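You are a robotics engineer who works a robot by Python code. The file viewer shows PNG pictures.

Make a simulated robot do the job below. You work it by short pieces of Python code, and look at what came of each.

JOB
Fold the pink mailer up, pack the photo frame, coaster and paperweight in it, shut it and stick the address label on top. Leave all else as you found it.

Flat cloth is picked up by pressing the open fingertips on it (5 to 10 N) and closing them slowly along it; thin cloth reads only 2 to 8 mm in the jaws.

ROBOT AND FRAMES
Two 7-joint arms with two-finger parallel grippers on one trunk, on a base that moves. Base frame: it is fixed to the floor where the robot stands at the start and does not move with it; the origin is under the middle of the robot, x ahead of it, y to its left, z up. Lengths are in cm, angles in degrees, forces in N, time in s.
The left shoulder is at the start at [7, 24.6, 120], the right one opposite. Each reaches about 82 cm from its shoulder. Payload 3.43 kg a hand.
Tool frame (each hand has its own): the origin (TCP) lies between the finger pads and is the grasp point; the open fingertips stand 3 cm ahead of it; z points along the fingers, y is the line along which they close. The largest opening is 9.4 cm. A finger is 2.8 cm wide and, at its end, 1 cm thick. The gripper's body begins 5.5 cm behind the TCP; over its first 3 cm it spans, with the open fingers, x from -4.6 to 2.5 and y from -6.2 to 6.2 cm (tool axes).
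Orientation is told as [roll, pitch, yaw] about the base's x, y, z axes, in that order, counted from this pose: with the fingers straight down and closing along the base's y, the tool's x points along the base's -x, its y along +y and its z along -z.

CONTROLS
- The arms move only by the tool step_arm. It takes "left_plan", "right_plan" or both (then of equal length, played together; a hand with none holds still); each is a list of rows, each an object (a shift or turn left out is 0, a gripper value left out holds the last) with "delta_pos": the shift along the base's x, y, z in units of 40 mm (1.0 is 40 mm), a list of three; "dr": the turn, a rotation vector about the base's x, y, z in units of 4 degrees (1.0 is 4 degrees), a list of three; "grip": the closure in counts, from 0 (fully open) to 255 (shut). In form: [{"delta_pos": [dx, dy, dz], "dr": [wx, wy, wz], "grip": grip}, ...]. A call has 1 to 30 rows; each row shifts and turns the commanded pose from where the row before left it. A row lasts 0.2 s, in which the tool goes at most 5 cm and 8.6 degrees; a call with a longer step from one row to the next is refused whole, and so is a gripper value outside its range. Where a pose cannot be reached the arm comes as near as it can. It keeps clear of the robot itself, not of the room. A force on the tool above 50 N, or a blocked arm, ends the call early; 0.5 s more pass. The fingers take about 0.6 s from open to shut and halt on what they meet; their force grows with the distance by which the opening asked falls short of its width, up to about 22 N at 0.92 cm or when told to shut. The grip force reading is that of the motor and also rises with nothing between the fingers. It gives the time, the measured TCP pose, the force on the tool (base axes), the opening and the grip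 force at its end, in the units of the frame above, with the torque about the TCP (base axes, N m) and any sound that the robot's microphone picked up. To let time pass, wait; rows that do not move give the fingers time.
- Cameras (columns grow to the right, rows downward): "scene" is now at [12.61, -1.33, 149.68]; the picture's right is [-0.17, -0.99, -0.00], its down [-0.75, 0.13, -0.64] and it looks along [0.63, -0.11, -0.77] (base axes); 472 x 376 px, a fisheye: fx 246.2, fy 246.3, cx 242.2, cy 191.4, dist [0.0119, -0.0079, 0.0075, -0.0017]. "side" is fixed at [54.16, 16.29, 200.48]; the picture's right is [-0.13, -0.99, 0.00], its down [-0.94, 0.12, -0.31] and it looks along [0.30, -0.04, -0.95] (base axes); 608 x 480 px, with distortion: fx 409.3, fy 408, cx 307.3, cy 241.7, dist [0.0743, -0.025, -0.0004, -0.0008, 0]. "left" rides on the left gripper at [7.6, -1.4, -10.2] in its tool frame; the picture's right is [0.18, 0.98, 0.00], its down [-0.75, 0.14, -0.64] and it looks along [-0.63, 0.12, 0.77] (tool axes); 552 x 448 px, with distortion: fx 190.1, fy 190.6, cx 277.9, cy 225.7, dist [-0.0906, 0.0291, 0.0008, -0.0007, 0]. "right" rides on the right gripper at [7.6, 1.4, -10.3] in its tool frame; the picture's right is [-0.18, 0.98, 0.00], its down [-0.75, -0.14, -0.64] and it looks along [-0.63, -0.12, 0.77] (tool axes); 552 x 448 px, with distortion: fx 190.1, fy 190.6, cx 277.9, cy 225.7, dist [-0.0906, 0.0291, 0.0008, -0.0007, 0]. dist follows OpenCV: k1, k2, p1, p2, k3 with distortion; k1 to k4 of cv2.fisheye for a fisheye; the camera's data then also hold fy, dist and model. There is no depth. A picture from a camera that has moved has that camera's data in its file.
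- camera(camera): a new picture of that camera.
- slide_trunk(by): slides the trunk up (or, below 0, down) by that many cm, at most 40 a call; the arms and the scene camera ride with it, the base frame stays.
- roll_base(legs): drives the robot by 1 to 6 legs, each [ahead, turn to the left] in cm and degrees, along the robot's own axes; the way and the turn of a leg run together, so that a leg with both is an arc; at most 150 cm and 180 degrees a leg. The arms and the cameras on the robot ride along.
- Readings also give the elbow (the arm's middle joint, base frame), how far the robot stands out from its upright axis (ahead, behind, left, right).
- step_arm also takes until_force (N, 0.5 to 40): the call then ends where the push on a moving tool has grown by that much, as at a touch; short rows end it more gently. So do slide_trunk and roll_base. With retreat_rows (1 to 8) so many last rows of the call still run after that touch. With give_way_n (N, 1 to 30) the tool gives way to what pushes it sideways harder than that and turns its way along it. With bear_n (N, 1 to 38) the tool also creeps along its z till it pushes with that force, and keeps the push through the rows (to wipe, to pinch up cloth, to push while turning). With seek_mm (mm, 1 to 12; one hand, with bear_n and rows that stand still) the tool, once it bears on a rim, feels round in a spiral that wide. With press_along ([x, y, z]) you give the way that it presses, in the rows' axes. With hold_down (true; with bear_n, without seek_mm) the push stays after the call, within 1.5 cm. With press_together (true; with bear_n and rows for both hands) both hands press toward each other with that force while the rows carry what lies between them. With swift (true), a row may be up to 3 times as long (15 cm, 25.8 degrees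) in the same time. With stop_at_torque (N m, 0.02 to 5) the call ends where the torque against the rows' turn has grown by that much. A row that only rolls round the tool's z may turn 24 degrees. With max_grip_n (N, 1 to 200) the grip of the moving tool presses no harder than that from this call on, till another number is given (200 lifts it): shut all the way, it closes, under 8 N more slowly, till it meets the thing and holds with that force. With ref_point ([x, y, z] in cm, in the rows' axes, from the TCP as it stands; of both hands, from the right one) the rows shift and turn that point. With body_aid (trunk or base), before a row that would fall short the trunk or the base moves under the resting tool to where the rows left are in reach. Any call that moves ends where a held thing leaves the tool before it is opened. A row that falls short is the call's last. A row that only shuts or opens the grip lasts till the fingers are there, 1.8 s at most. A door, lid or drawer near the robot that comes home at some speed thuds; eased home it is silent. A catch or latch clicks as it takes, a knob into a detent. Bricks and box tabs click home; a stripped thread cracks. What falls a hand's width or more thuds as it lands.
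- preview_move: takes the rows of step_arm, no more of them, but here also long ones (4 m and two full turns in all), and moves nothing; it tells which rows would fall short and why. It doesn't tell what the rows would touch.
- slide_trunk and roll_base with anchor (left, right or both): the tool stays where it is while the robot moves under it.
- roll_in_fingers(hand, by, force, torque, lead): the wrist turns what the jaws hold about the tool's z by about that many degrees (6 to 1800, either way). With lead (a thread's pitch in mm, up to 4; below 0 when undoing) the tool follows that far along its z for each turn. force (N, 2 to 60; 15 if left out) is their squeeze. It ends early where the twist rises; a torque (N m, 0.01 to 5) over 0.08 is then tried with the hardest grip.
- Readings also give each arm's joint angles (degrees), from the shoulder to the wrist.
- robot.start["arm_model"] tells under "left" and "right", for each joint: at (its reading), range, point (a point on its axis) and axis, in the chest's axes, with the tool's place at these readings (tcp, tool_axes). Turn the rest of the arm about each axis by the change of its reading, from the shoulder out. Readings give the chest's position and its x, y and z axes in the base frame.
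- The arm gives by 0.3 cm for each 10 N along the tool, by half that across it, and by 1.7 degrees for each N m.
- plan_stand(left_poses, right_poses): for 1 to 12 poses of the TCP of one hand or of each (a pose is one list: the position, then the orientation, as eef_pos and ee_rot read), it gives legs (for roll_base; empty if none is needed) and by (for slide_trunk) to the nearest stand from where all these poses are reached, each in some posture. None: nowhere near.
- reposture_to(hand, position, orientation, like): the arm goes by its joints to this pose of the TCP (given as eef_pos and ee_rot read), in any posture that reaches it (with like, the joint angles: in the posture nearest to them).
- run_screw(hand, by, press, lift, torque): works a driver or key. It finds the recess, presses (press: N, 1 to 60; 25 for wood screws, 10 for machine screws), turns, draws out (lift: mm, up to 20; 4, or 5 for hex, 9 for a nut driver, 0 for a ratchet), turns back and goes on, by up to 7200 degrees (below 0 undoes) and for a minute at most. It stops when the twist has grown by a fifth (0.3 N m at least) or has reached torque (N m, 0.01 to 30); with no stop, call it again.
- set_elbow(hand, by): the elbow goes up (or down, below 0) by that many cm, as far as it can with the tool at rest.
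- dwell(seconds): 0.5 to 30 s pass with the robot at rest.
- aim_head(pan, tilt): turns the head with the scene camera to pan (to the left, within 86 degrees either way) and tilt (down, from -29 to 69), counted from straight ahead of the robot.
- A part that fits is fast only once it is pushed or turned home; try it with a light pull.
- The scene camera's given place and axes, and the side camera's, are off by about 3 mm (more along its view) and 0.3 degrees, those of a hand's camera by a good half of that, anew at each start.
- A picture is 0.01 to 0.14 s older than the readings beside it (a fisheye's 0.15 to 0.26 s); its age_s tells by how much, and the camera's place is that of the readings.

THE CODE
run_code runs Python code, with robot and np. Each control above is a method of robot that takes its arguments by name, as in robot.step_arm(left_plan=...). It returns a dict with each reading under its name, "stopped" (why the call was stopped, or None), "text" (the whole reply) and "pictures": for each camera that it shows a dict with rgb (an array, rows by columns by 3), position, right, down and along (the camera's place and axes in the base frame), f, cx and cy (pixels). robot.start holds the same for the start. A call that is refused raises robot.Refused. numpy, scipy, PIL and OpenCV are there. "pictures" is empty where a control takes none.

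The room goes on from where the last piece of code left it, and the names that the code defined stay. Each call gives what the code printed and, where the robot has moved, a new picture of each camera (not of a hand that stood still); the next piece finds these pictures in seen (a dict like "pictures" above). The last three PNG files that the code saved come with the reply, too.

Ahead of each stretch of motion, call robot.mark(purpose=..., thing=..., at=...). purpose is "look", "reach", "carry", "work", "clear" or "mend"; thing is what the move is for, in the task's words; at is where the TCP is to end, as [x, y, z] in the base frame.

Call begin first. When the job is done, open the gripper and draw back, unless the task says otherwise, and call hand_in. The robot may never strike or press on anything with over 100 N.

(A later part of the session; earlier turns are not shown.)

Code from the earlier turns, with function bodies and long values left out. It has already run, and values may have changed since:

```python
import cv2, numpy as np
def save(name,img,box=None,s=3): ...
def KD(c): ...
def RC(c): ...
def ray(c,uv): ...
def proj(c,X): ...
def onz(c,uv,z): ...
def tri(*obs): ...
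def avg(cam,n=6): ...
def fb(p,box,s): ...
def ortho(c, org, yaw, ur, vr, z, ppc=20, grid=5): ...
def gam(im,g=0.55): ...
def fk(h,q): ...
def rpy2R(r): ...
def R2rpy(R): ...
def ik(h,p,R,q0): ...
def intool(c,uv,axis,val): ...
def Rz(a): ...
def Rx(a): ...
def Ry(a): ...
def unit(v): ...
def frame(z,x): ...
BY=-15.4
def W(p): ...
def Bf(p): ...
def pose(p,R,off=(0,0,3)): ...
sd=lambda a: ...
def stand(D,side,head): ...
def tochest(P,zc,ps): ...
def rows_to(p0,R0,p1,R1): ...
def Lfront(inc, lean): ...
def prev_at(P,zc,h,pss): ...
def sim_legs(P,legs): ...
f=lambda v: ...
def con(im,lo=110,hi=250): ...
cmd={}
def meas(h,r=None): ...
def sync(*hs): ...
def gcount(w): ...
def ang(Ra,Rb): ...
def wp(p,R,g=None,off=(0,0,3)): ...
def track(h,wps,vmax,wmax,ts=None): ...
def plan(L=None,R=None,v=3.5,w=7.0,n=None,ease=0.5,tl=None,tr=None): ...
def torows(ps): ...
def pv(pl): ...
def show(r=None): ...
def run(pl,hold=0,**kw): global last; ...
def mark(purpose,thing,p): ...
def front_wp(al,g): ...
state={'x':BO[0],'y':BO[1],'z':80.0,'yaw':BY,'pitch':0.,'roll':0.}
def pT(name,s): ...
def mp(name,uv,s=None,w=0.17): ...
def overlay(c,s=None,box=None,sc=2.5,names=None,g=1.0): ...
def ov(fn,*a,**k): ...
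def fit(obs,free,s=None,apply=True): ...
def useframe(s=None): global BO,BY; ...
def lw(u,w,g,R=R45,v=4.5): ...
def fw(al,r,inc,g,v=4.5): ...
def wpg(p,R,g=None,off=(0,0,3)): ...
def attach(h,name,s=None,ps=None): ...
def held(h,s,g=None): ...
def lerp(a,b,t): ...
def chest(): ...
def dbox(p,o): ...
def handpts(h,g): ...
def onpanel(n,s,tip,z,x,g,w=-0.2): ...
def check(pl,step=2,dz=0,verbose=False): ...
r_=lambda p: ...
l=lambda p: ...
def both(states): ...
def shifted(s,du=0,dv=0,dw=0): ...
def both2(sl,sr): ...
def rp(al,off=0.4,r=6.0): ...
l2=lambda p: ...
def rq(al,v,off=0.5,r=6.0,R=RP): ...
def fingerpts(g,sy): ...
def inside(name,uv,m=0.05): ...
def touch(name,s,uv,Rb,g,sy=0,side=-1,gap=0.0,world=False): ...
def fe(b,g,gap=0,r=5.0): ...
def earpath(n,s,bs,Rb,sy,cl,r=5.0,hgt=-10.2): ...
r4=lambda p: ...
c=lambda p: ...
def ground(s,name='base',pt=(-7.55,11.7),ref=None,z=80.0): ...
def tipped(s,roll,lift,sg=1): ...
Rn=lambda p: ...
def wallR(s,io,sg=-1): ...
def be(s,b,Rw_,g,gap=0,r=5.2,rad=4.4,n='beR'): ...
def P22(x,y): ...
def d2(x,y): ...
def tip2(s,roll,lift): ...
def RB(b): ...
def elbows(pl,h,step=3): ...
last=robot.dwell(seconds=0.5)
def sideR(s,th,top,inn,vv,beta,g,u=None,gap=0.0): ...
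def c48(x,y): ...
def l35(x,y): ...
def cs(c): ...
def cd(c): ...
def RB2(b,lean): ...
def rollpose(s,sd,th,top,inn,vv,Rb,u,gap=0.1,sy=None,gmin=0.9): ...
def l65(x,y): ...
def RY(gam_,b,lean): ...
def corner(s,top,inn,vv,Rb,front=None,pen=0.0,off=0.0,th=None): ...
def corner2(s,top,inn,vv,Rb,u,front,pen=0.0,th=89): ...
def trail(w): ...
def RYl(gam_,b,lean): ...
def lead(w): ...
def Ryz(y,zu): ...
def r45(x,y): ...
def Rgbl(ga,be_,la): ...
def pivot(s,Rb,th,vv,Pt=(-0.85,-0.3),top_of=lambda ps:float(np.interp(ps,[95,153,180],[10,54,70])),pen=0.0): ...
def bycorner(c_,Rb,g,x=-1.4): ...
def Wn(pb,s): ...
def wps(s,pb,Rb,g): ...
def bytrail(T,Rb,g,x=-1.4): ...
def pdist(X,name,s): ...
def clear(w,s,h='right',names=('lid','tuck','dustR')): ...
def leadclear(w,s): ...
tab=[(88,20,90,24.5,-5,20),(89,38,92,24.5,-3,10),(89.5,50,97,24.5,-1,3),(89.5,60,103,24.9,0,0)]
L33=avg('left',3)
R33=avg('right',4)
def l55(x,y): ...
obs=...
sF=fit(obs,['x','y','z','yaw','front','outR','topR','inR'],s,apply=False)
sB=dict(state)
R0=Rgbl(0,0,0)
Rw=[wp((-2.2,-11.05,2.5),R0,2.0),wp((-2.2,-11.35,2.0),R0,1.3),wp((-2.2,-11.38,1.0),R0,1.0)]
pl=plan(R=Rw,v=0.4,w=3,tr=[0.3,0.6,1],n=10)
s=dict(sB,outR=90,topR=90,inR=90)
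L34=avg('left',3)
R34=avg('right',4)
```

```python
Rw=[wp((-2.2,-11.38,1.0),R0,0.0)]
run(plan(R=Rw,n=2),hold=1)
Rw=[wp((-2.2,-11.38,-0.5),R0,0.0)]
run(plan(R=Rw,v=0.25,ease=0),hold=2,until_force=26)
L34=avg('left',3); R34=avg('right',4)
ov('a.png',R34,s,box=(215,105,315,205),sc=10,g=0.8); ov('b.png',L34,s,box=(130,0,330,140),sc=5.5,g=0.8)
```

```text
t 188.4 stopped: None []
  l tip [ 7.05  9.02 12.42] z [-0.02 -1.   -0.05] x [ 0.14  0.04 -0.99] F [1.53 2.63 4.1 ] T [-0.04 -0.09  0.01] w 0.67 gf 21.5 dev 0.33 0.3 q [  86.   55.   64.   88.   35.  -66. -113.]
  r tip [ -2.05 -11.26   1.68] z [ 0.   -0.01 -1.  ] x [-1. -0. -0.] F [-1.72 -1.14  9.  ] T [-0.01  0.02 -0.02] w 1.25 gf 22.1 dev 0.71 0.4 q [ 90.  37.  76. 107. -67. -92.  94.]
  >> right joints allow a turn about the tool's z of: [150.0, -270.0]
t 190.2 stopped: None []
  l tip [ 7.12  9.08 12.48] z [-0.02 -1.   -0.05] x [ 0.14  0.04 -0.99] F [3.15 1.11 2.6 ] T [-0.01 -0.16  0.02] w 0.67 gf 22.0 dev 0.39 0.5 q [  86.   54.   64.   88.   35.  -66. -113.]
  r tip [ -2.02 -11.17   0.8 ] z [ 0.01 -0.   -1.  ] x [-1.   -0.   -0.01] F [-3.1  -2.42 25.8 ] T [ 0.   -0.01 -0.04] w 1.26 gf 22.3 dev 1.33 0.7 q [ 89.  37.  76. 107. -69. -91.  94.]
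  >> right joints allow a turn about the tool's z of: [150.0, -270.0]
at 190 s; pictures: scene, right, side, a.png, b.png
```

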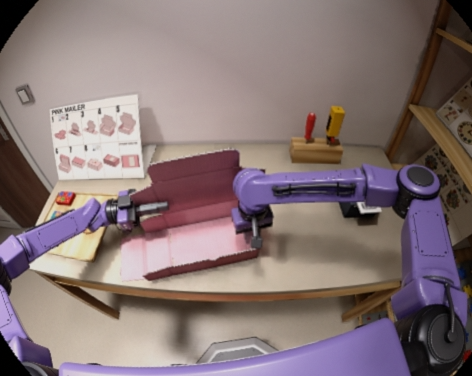

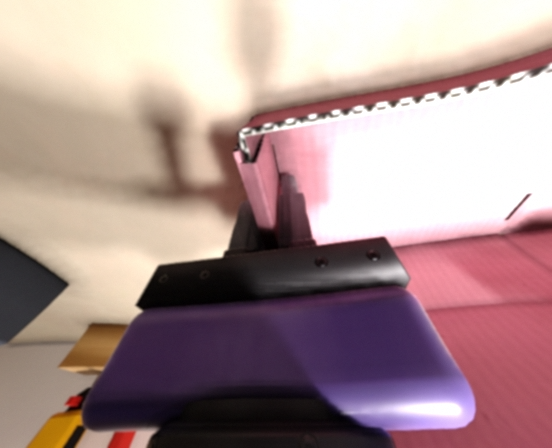

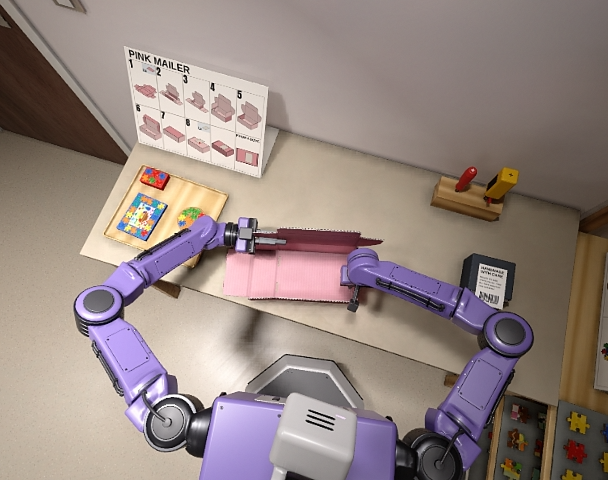

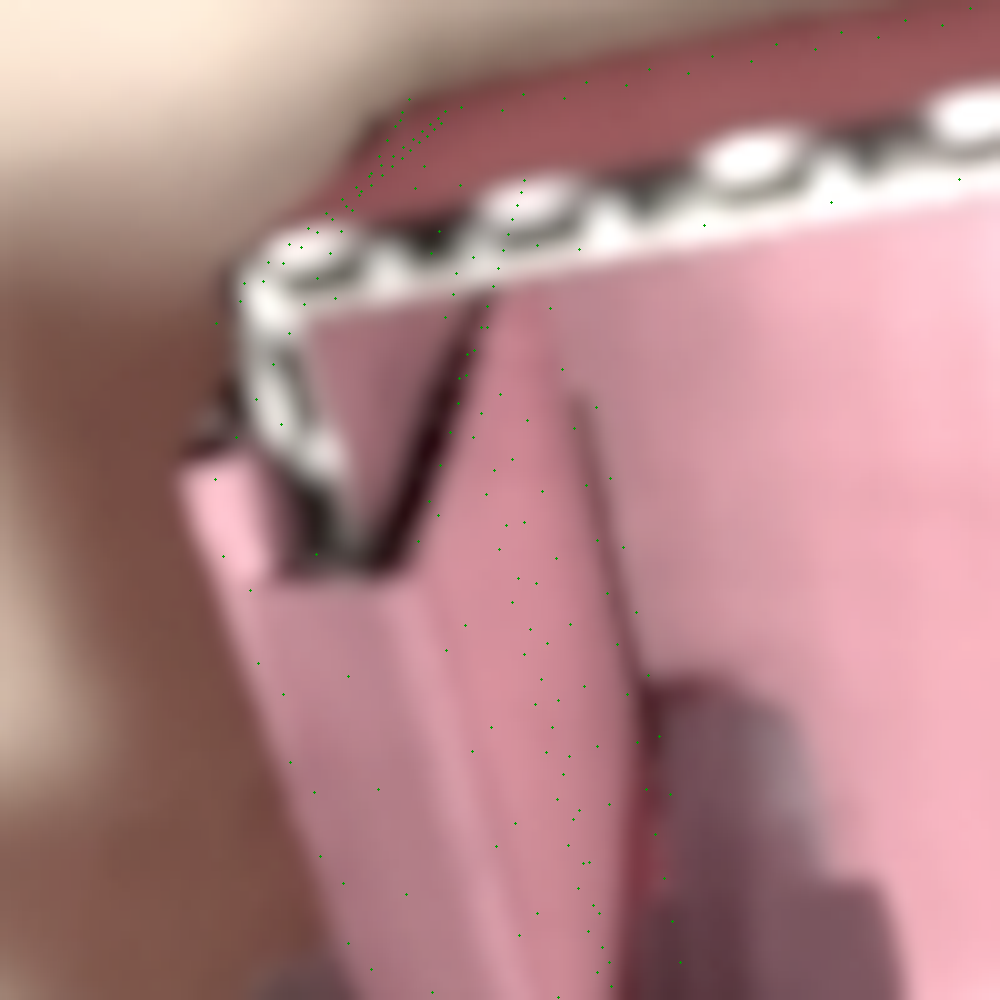

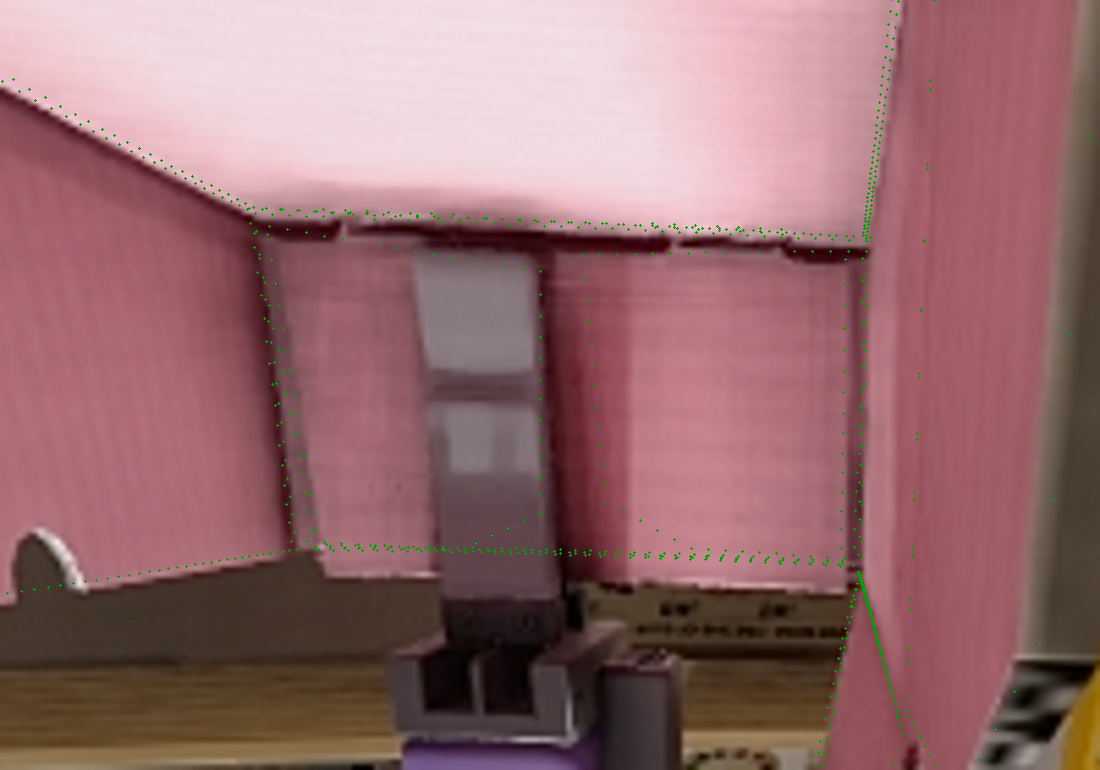

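```python
def bypalm(P,Rb,g):
    Rw_=Rz(BY)@Rb; return (W(P)-Rw_@np.array([2.5,0,-5.5]),Rw_,g)
vv_=-11.33
Rw=[wp((-2.2,vv_,0.7),R0,1.3),bypalm((-4.7,vv_,9.0),Rgbl(0,0,12),1.3),bypalm((-4.7,vv_,8.6),Rgbl(0,0,24),1.3),bypalm((-4.7,vv_,8.2),Rgbl(0,0,35),1.3)]
for w in Rw: print(trail(w),'cam',Bf(w[0]+w[1]@np.array([7.6,1.4,-10.3])))
pl=plan(R=Rw,v=1.0,w=4,tr=[0.22,0.48,0.74,1],n=13); check(pl)
if pv(pl):
    mark('work','press the top of the right wall down until its tabs click',bypalm((-4.7,vv_,7.3),Rgbl(0,0,35),1.3)[0])
    run(pl,hold=1)
    L35=avg('left',3); ov('a.png',L35,s,box=(130,0,330,140),sc=5.5,g=0.8)
```

```text
[[-3.6, -11.8, 0.7], [-0.8, -11.8, 0.7]] cam [-9.8  -9.93 14.  ]
[[-1.9, -11.8, 0.9], [0.9, -11.8, 1.5]] cam [-10.69  -9.93  12.63]
[[-0.2, -11.8, 1.3], [2.3, -11.8, 2.4]] cam [-11.31  -9.93  10.91]
[[1.1, -11.8, 1.9], [3.4, -11.8, 3.5]] cam [-11.63  -9.93   9.21]
right ikerr 0.0 q [  85.   43.   74.  123. -115.  -85.  113.] q4 106.0 123.0 {'table': -0.5}
preview(13 rows): every row is in reach
t 193.3 stopped: None []
  l tip [ 7.32  9.13 12.43] z [-0.01 -1.   -0.05] x [ 0.14  0.04 -0.99] F [1.89 7.18 4.7 ] T [ 0.01 -0.14  0.07] w 0.67 gf 21.5 dev 0.36 0.5 q [  87.   55.   64.   88.   34.  -66. -113.]
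  r tip [  2.22 -11.26   2.89] z [ 0.57  0.01 -0.82] x [-0.82 -0.01 -0.57] F [-3.96 -6.97  0.4 ] T [0.21 0.02 0.26] w 1.56 gf 7.0 dev 0.23 0.7 q [  88.   43.   72.  124. -114.  -84.  113.]
  >> right joints allow a turn about the tool's z of: [60.0, -340.0]
at 193 s; pictures: scene, right, side, a.png
```

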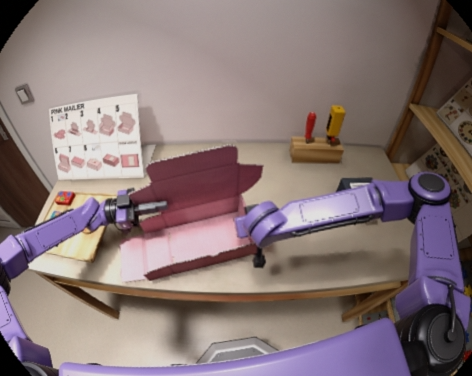

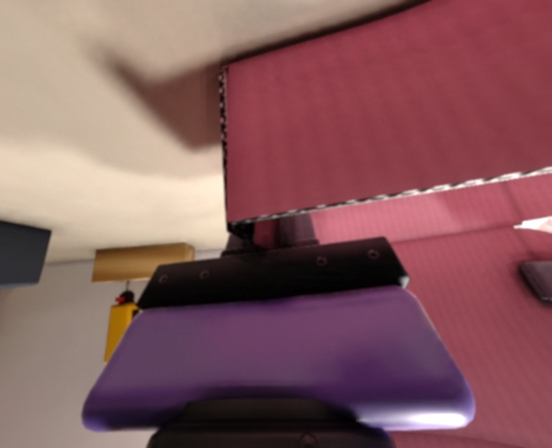

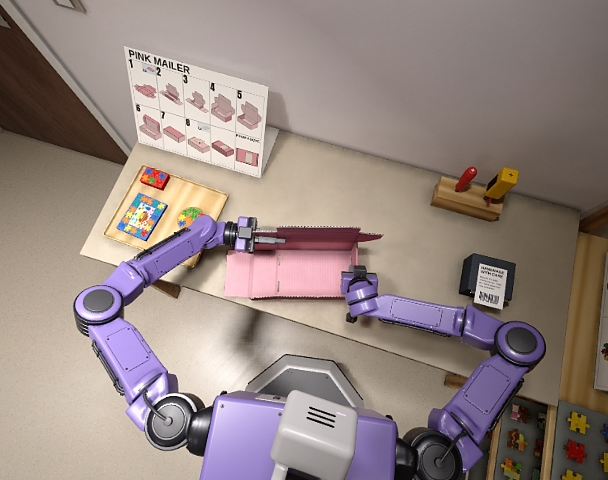

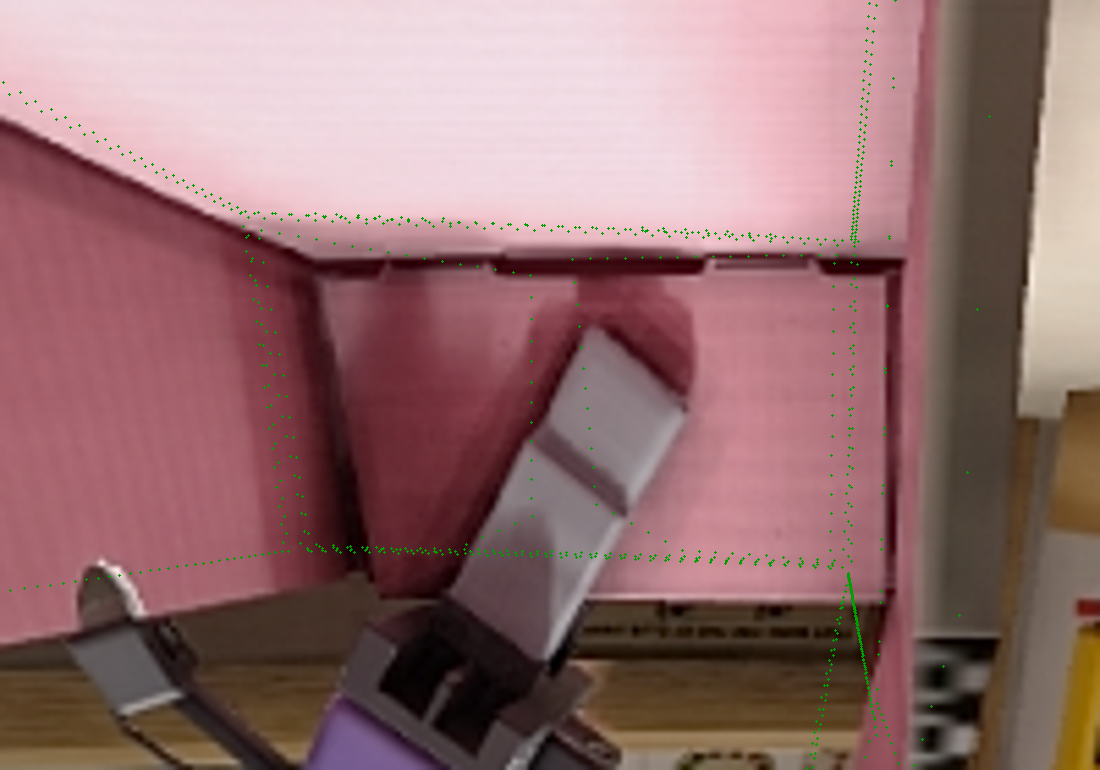

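```python
R35=avg('right',3); S35=avg('scene',4)
obs=[(L35,'inR',(-7.05,-26.7),l55(322,277)),(L35,'inR',(7.05,-26.7),l55(886,275)),(L35,'inR',(-7.3,-19.65),l55(380,593)),(L35,'inR',(7.3,-19.65),l55(886,598)),(L35,'front',(-14.75,-11.45),l55(357,572)),(L35,'base',(-7.55,-11.6),l55(313,260)),(L35,'base',(7.55,-11.6),l55(903,260)),(L35,'front',(-14.75,0),l55(110,625)),
(R35,'front',(-14.75,-11.45),(229,223)),(R35,'front',(-7.55,-11.45),(227,65)),(cs(S35),'inL',(-7.05,26.7),(122.5,281)),(cs(S35),'inL',(7.05,26.7),(120.5,240))]
sF=fit(obs,['x','y','z','roll','pitch','yaw','front','topR'],dict(s,yaw=-7.5,topR=55,inR=125),apply=False)
ov('a.png',L35,sF,box=(130,0,330,140),sc=5.5,g=0.8); ov('b.png',R35,sF,sc=2,g=0.8)
sK=dict(sF); state.update(x=sF['x'],y=sF['y'],yaw=sF['yaw']); useframe(); show()
p,R=meas('right'); print('palm',Bf(p+R@np.array([2.5,0,-5.5])),trail((p,R,1.56)),lead((p,R,1.56)),'cmd palm',Bf(cmd['right'][0]+cmd['right'][1]@np.array([2.5,0,-5.5])))
```

```text
{'x': np.float64(81.94), 'y': np.float64(8.98), 'z': np.float64(80.47), 'roll': np.float64(0.32), 'pitch': np.float64(0.75), 'yaw': np.float64(-8.11), 'front': np.float64(86.71), 'topR': np.float64(55.37)} res [2.2 1.5 3.  2.7 1.8 3.6 1.2 2.8 3.8 2.5 0.8 1.1]
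t 193.3 stopped: None []
  l tip [ 7.16  8.98 12.43] z [-0.06 -1.   -0.05] x [ 0.14  0.04 -0.99] F [2.22 7.08 4.7 ] T [-0.   -0.14  0.07] w 0.67 gf 21.5 dev 0.36 0.5 q [  87.   55.   64.   88.   34.  -66. -113.]
  r tip [  1.1  -11.14   2.89] z [ 0.57 -0.02 -0.82] x [-0.82  0.03 -0.57] F [-4.29 -6.77  0.4 ] T [0.21 0.01 0.26] w 1.56 gf 7.0 dev 0.23 0.7 q [  88.   43.   72.  124. -114.  -84.  113.]
  >> right joints allow a turn about the tool's z of: [60.0, -340.0]
palm [ -5.8  -10.91   8.44] [[-0.1, -11.7, 2.1], [2.2, -11.8, 3.7]] [[-0.0, -10.5, 2.1], [2.3, -10.6, 3.7]] cmd palm [ -5.81 -10.89   8.2 ]
at 193 s; pictures: a.png, b.png
```

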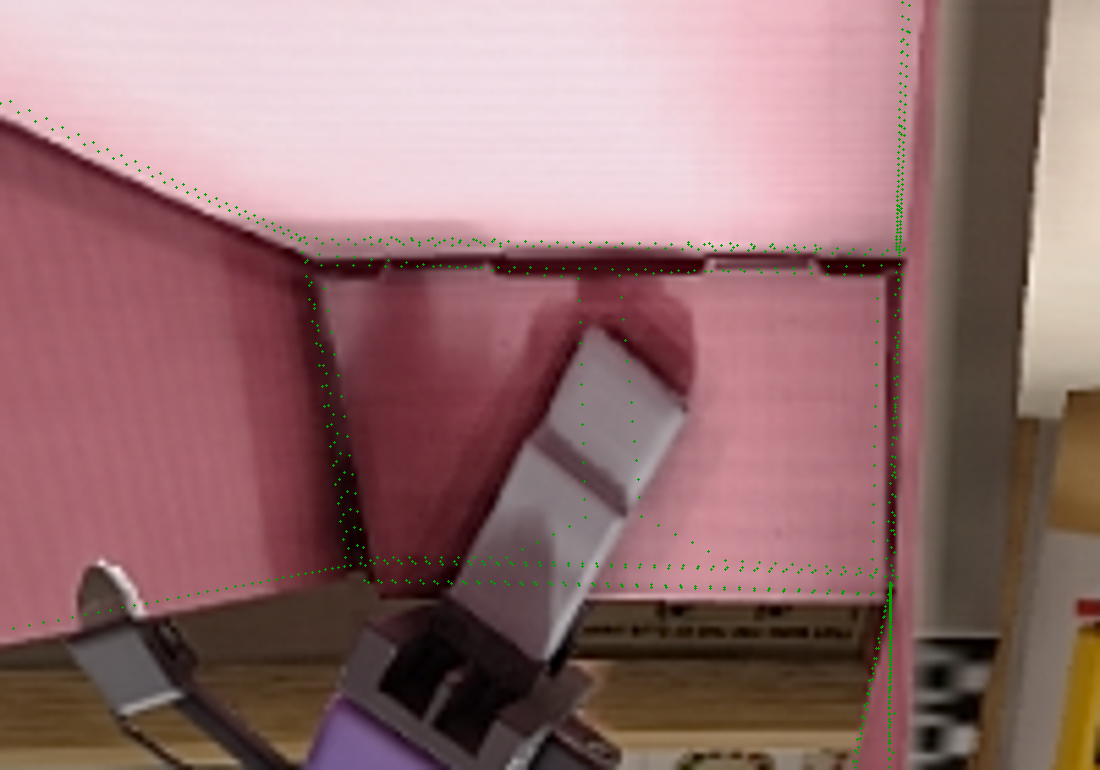

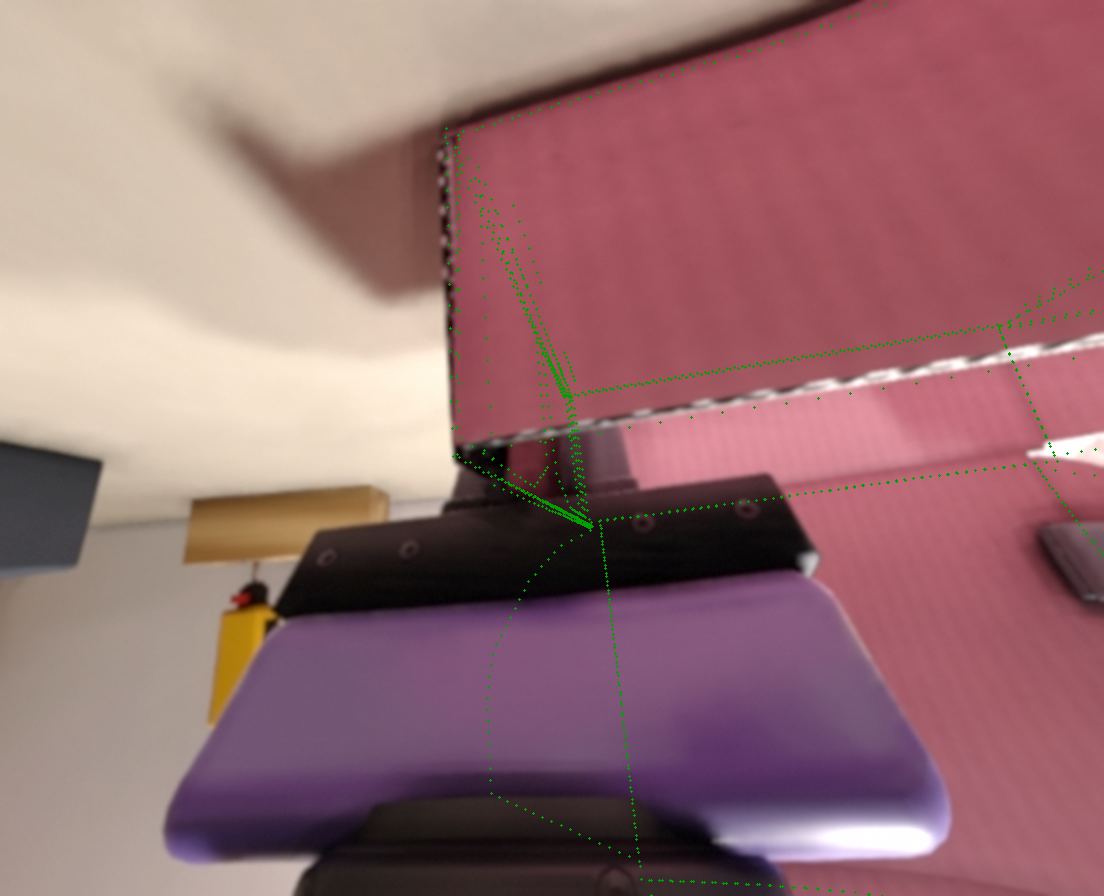

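```python
Rw=[bypalm((-5.8,-11.42,7.9),Rgbl(0,0,35),1.3),bypalm((-5.8,-11.42,6.1),Rgbl(0,0,35),1.3)]
pl=plan(R=Rw,v=0.25,w=2,tr=[0.25,1],n=10,ease=0)
run(pl,hold=2,until_force=30)
s=dict(sK,z=80.12,roll=0,pitch=0,topR=90,inR=90)
L36=avg('left',3); ov('a.png',L36,s,box=(130,0,330,140),sc=5.5,g=0.8)
```

```text
t 196.1 stopped: None []
  l tip [ 6.98  8.93 12.44] z [-0.06 -1.   -0.05] x [ 0.14  0.04 -0.99] F [1.5  1.53 3.3 ] T [ 0.33 -0.1   0.09] w 0.67 gf 22.0 dev 0.35 0.6 q [  87.   55.   64.   88.   34.  -66. -113.]
  r tip [  0.99 -11.16   1.9 ] z [ 0.56 -0.01 -0.83] x [-0.83 -0.   -0.56] F [-1.7  -2.26 26.5 ] T [ 0.02  1.03 -0.24] w 1.53 gf 6.0 dev 1.39 1.0 q [  87.   43.   72.  123. -115.  -81.  109.]
  >> right joints allow a turn about the tool's z of: [70.0, -340.0]
at 196 s; pictures: scene, right, side, a.png
```

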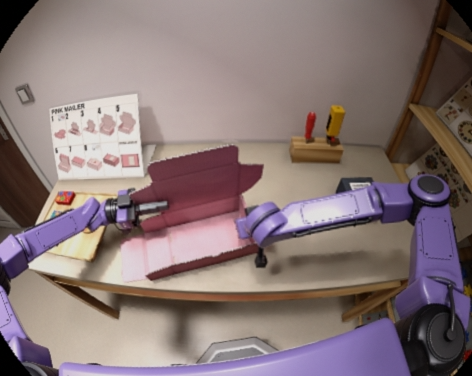

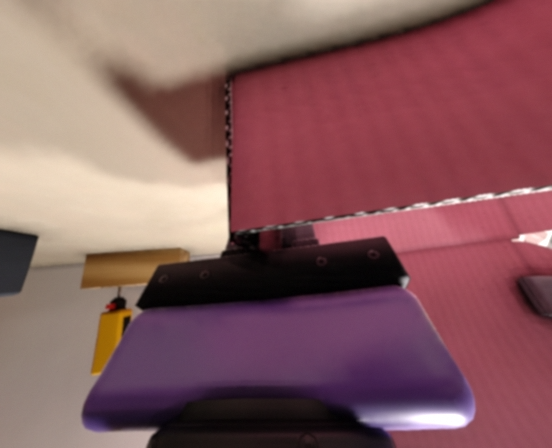

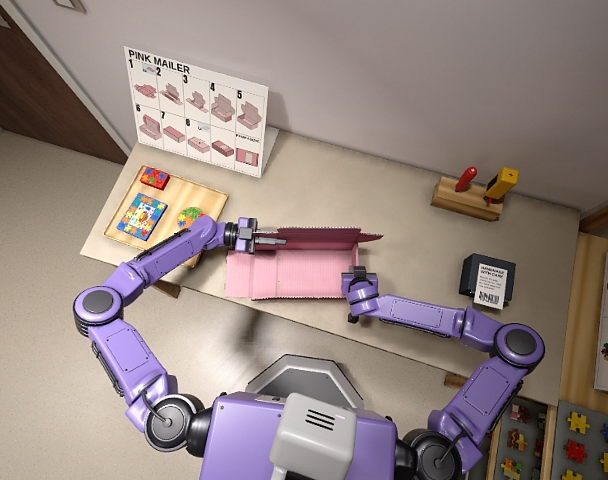

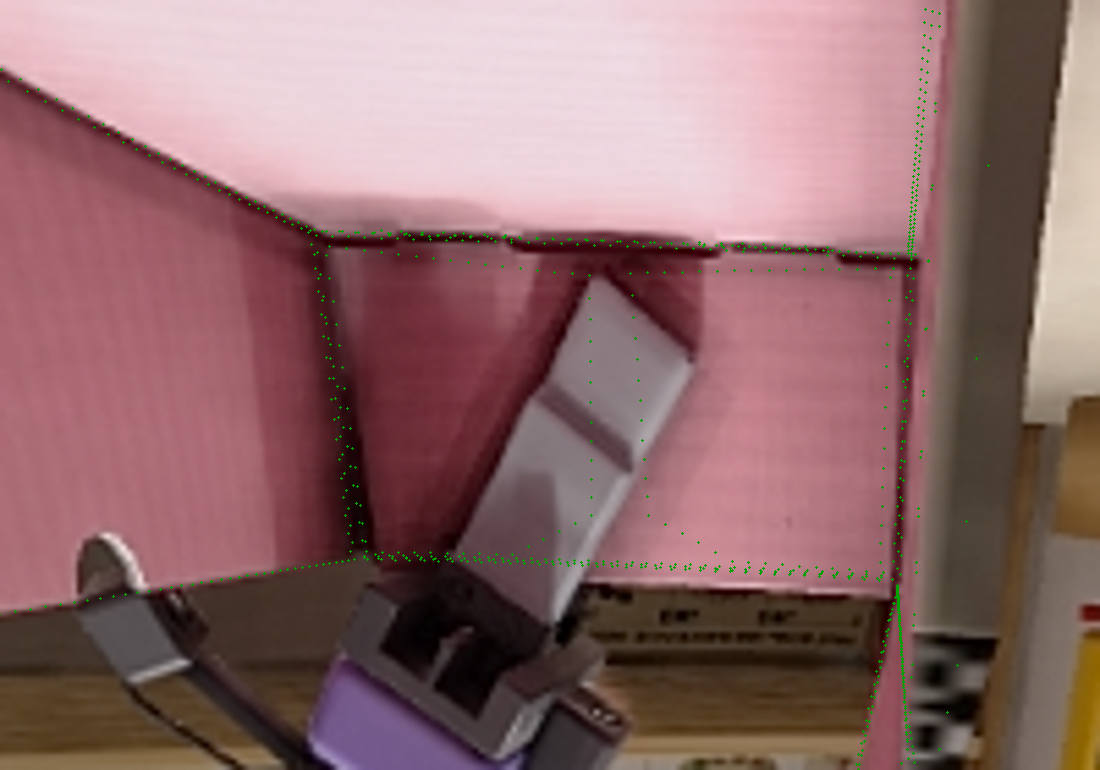

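```python
p,R=cmd['right']
run(plan(R=[(p+np.array([0,0,-0.2]),R,0.3)],n=5,ease=0),hold=3)
print(last['text'])
L36=avg('left',5); save('a.png',gam(L36['rgb'],0.8),(180,30,305,115),9)
```

```text
t 197.9 stopped: None []
  l tip [ 6.94  8.94 12.44] z [-0.06 -1.   -0.05] x [ 0.15  0.04 -0.99] F [2.67 1.79 1.1 ] T [ 0.12 -0.16  0.12] w 0.67 gf 21.8 dev 0.37 0.6 q [  87.   55.   64.   88.   34.  -66. -113.]
  r tip [  1.1  -11.2    1.88] z [ 0.56 -0.   -0.83] x [-0.83 -0.   -0.56] F [-3.74 -5.68 30.5 ] T [ 0.09  1.08 -0.22] w 1.38 gf 20.9 dev 1.56 1.0 q [  87.   44.   72.  123. -115.  -81.  109.]
  >> right joints allow a turn about the tool's z of: [70.0, -340.0]
t: 197.9
left_eef_pos: [90.68, 19.79, 92.59]
left_ee_rot: [70.1, -81.3, -172.0]
left_contact_force: [2.9, 1.4, 1.1]
left_mean force: [2.77, 2.1, 2.12]
left_torque: [0.1, -0.18, 0.12]
left_gripper_width: 0.67
left_finger_force: 21.8
left_joint angles: [86.9, 54.8, 63.9, 88.1, 34.2, -65.9, -113.0]
left_elbow: [73.11, 58.45, 109.58]
right_eef_pos: [79.8, -2.01, 84.37]
right_ee_rot: [-0.2, -34.0, -8.1]
right_contact_force: [-4.5, -5.1, 30.5]
right_mean force: [-5.24, -5.26, 30.8]
right_torque: [0.24, 1.06, -0.22]
right_gripper_width: 1.38
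right_finger_force: 20.9
right_joint angles: [86.8, 43.5, 71.9, 122.6, -115.4, -81.0, 109.0]
right_elbow: [54.03, -28.74, 109.85]
right joints allow a turn about the tool's z of: [70.0, -340.0]
trunk travel left (down, up): [-70.1, 13.9]
robot x, y, heading: [36.05, 20.24, -15.1]
stands out: [57.4, 27.2, 54.2, 49.6]
chest position: [35.87, 20.14, 111.71]
chest axes: [[0.9657, -0.2596, 0.0033], [0.2596, 0.9657, -0.0001], [-0.0031, 0.001, 1.0]]
head pan, tilt: [-9.9, 50.0]
at 198 s; pictures: scene, side, a.png
```

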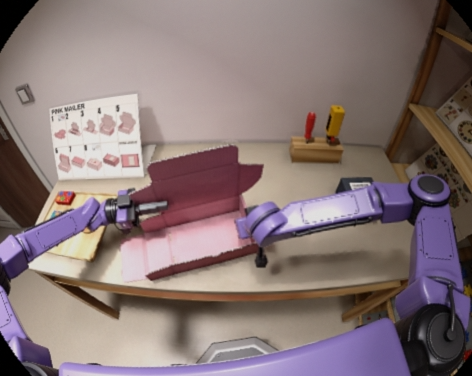

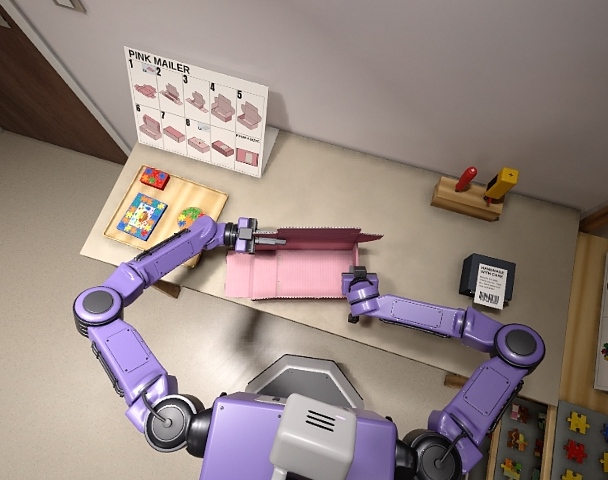

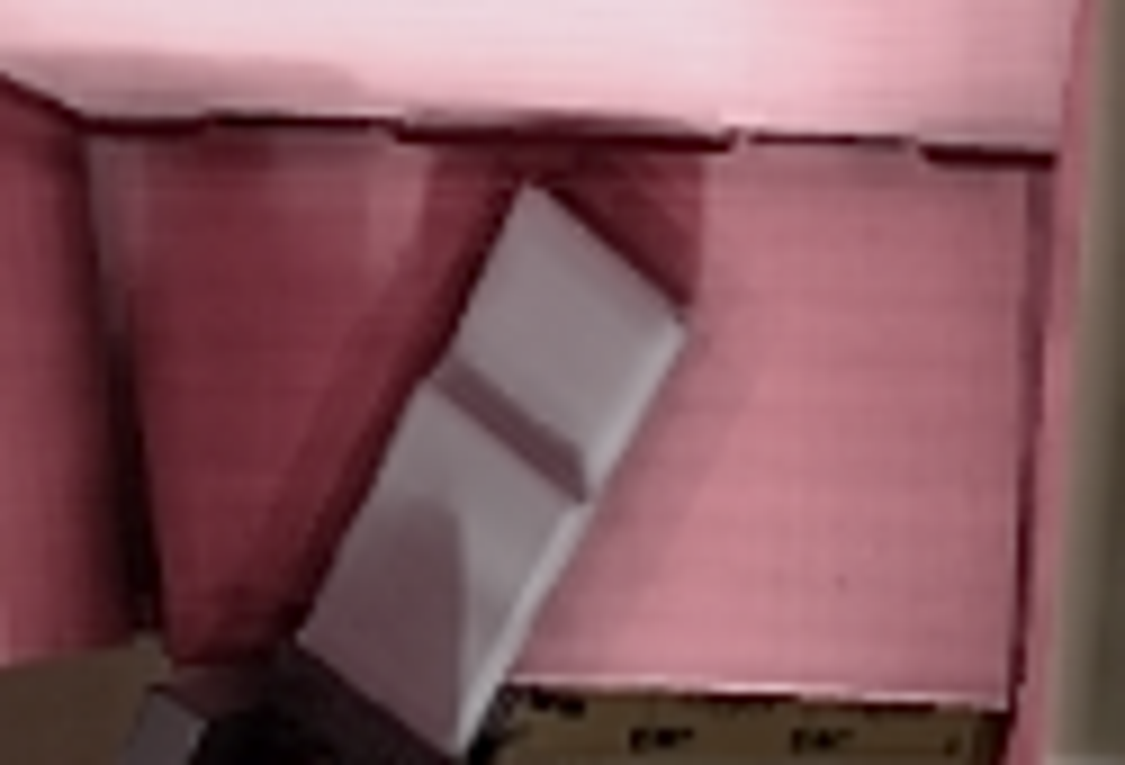

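```python
p,R=cmd['right']; c_=W((-3,-11.4,6.6)); Rb=Rz(BY); Q=Rb@Rx(-4.0)@Rb.T
run(plan(R=[(c_+Q@(p-c_)+Rb@np.array([0,-0.1,0]),Q@R,0.0)],n=6,ease=0),hold=3)
L36=avg('left',5); save('a.png',gam(L36['rgb'],0.8),(180,30,305,115),9)
```

```text
t 199.8 stopped: None []
  l tip [ 6.96  8.94 12.44] z [-0.06 -1.   -0.05] x [ 0.14  0.04 -0.99] F [0.1  2.14 2.8 ] T [ 0.1  -0.09  0.11] w 0.67 gf 22.2 dev 0.37 0.6 q [  87.   55.   64.   88.   34.  -66. -113.]
  r tip [  1.11 -11.28   1.88] z [ 0.56 -0.02 -0.83] x [-0.83 -0.03 -0.56] F [ 0.24 -0.98 26.4 ] T [1.11 1.07 0.31] w 1.41 gf 21.9 dev 1.62 2.3 q [  87.   43.   71.  123. -115.  -82.  109.]
  >> right joints allow a turn about the tool's z of: [70.0, -330.0]
at 200 s; pictures: scene, side, a.png
```

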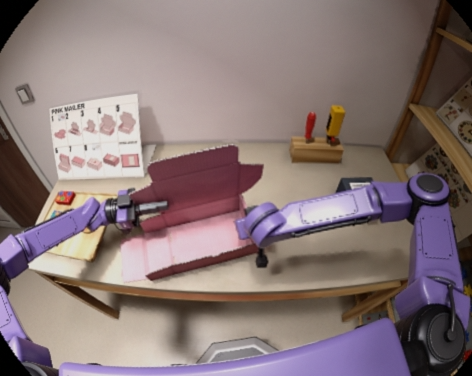

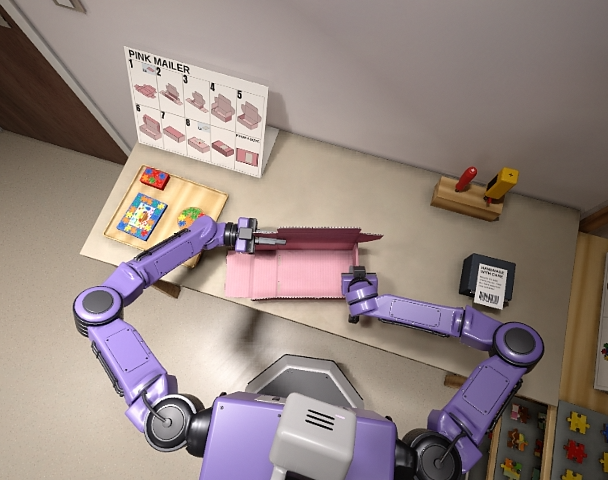

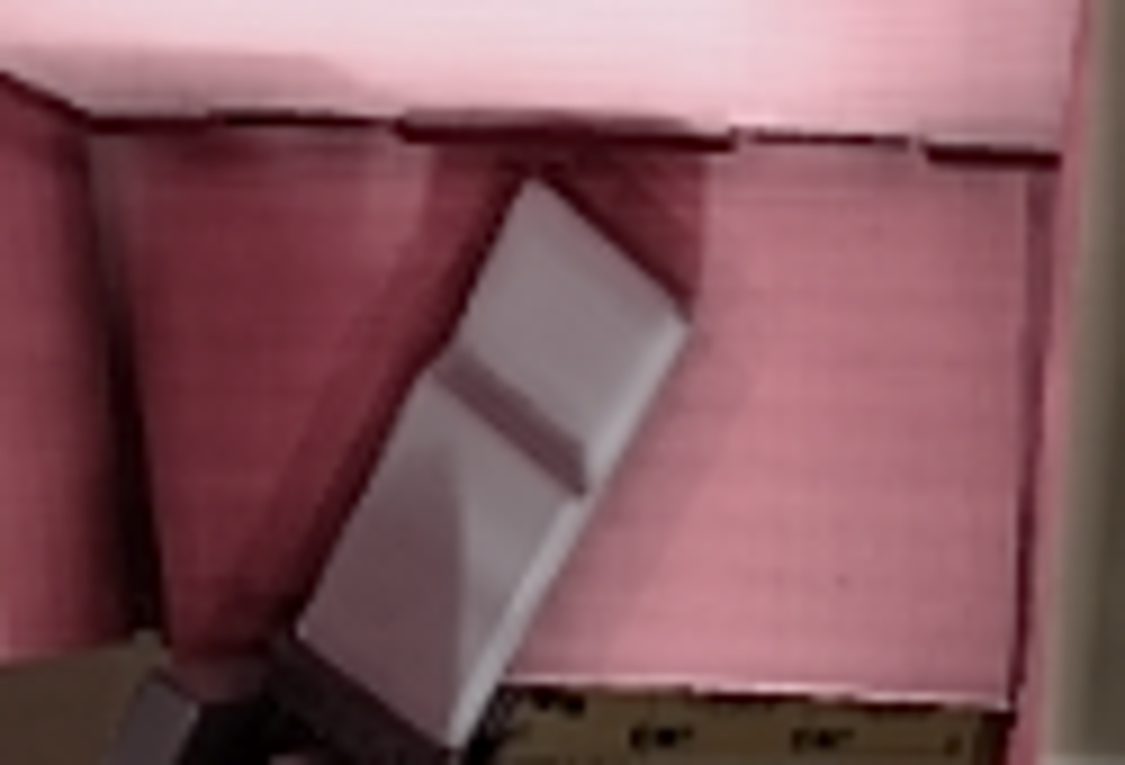

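```python
p,R=cmd['right']; Q=Rb@Rx(2.0)@Rb.T; p1=c_+Q@(p-c_); R1=Q@R
run(plan(R=[(p1,R1,1.2),(p1+np.array([0,0,-0.8]),R1,1.2)],tr=[0.3,1],n=10,ease=0),hold=3,until_force=18)
L36=avg('left',5); save('a.png',gam(L36['rgb'],0.8),(180,30,305,115),9)
```

```text
t 201.8 stopped: stopped in row 2 (right hand): the force on the tool changed by as much as was asked; the commanded pose now lies on the row's line, as far along as the tool got []
  l tip [ 7.12  8.85 12.48] z [-0.06 -1.   -0.05] x [ 0.14  0.04 -0.99] F [2.42 1.46 2.8 ] T [-0.06 -0.02  0.08] w 0.67 gf 22.1 dev 0.33 0.3 q [  87.   55.   64.   88.   34.  -66. -113.]
  r tip [  1.24 -11.41   1.79] z [ 0.54 -0.01 -0.84] x [-0.84 -0.02 -0.54] F [-1.24 -1.19  0.  ] T [0.2  0.28 0.05] w 1.36 gf 12.1 dev 2.31 2.5 q [  88.   43.   71.  122. -113.  -81.  108.]
  >> right joints allow a turn about the tool's z of: [70.0, -340.0]
  >> stopped in row 2 (right hand): the force on the tool changed by as much as was asked; the commanded pose now lies on the row's line, as far along as the tool got
at 202 s; pictures: scene, side, a.png
```

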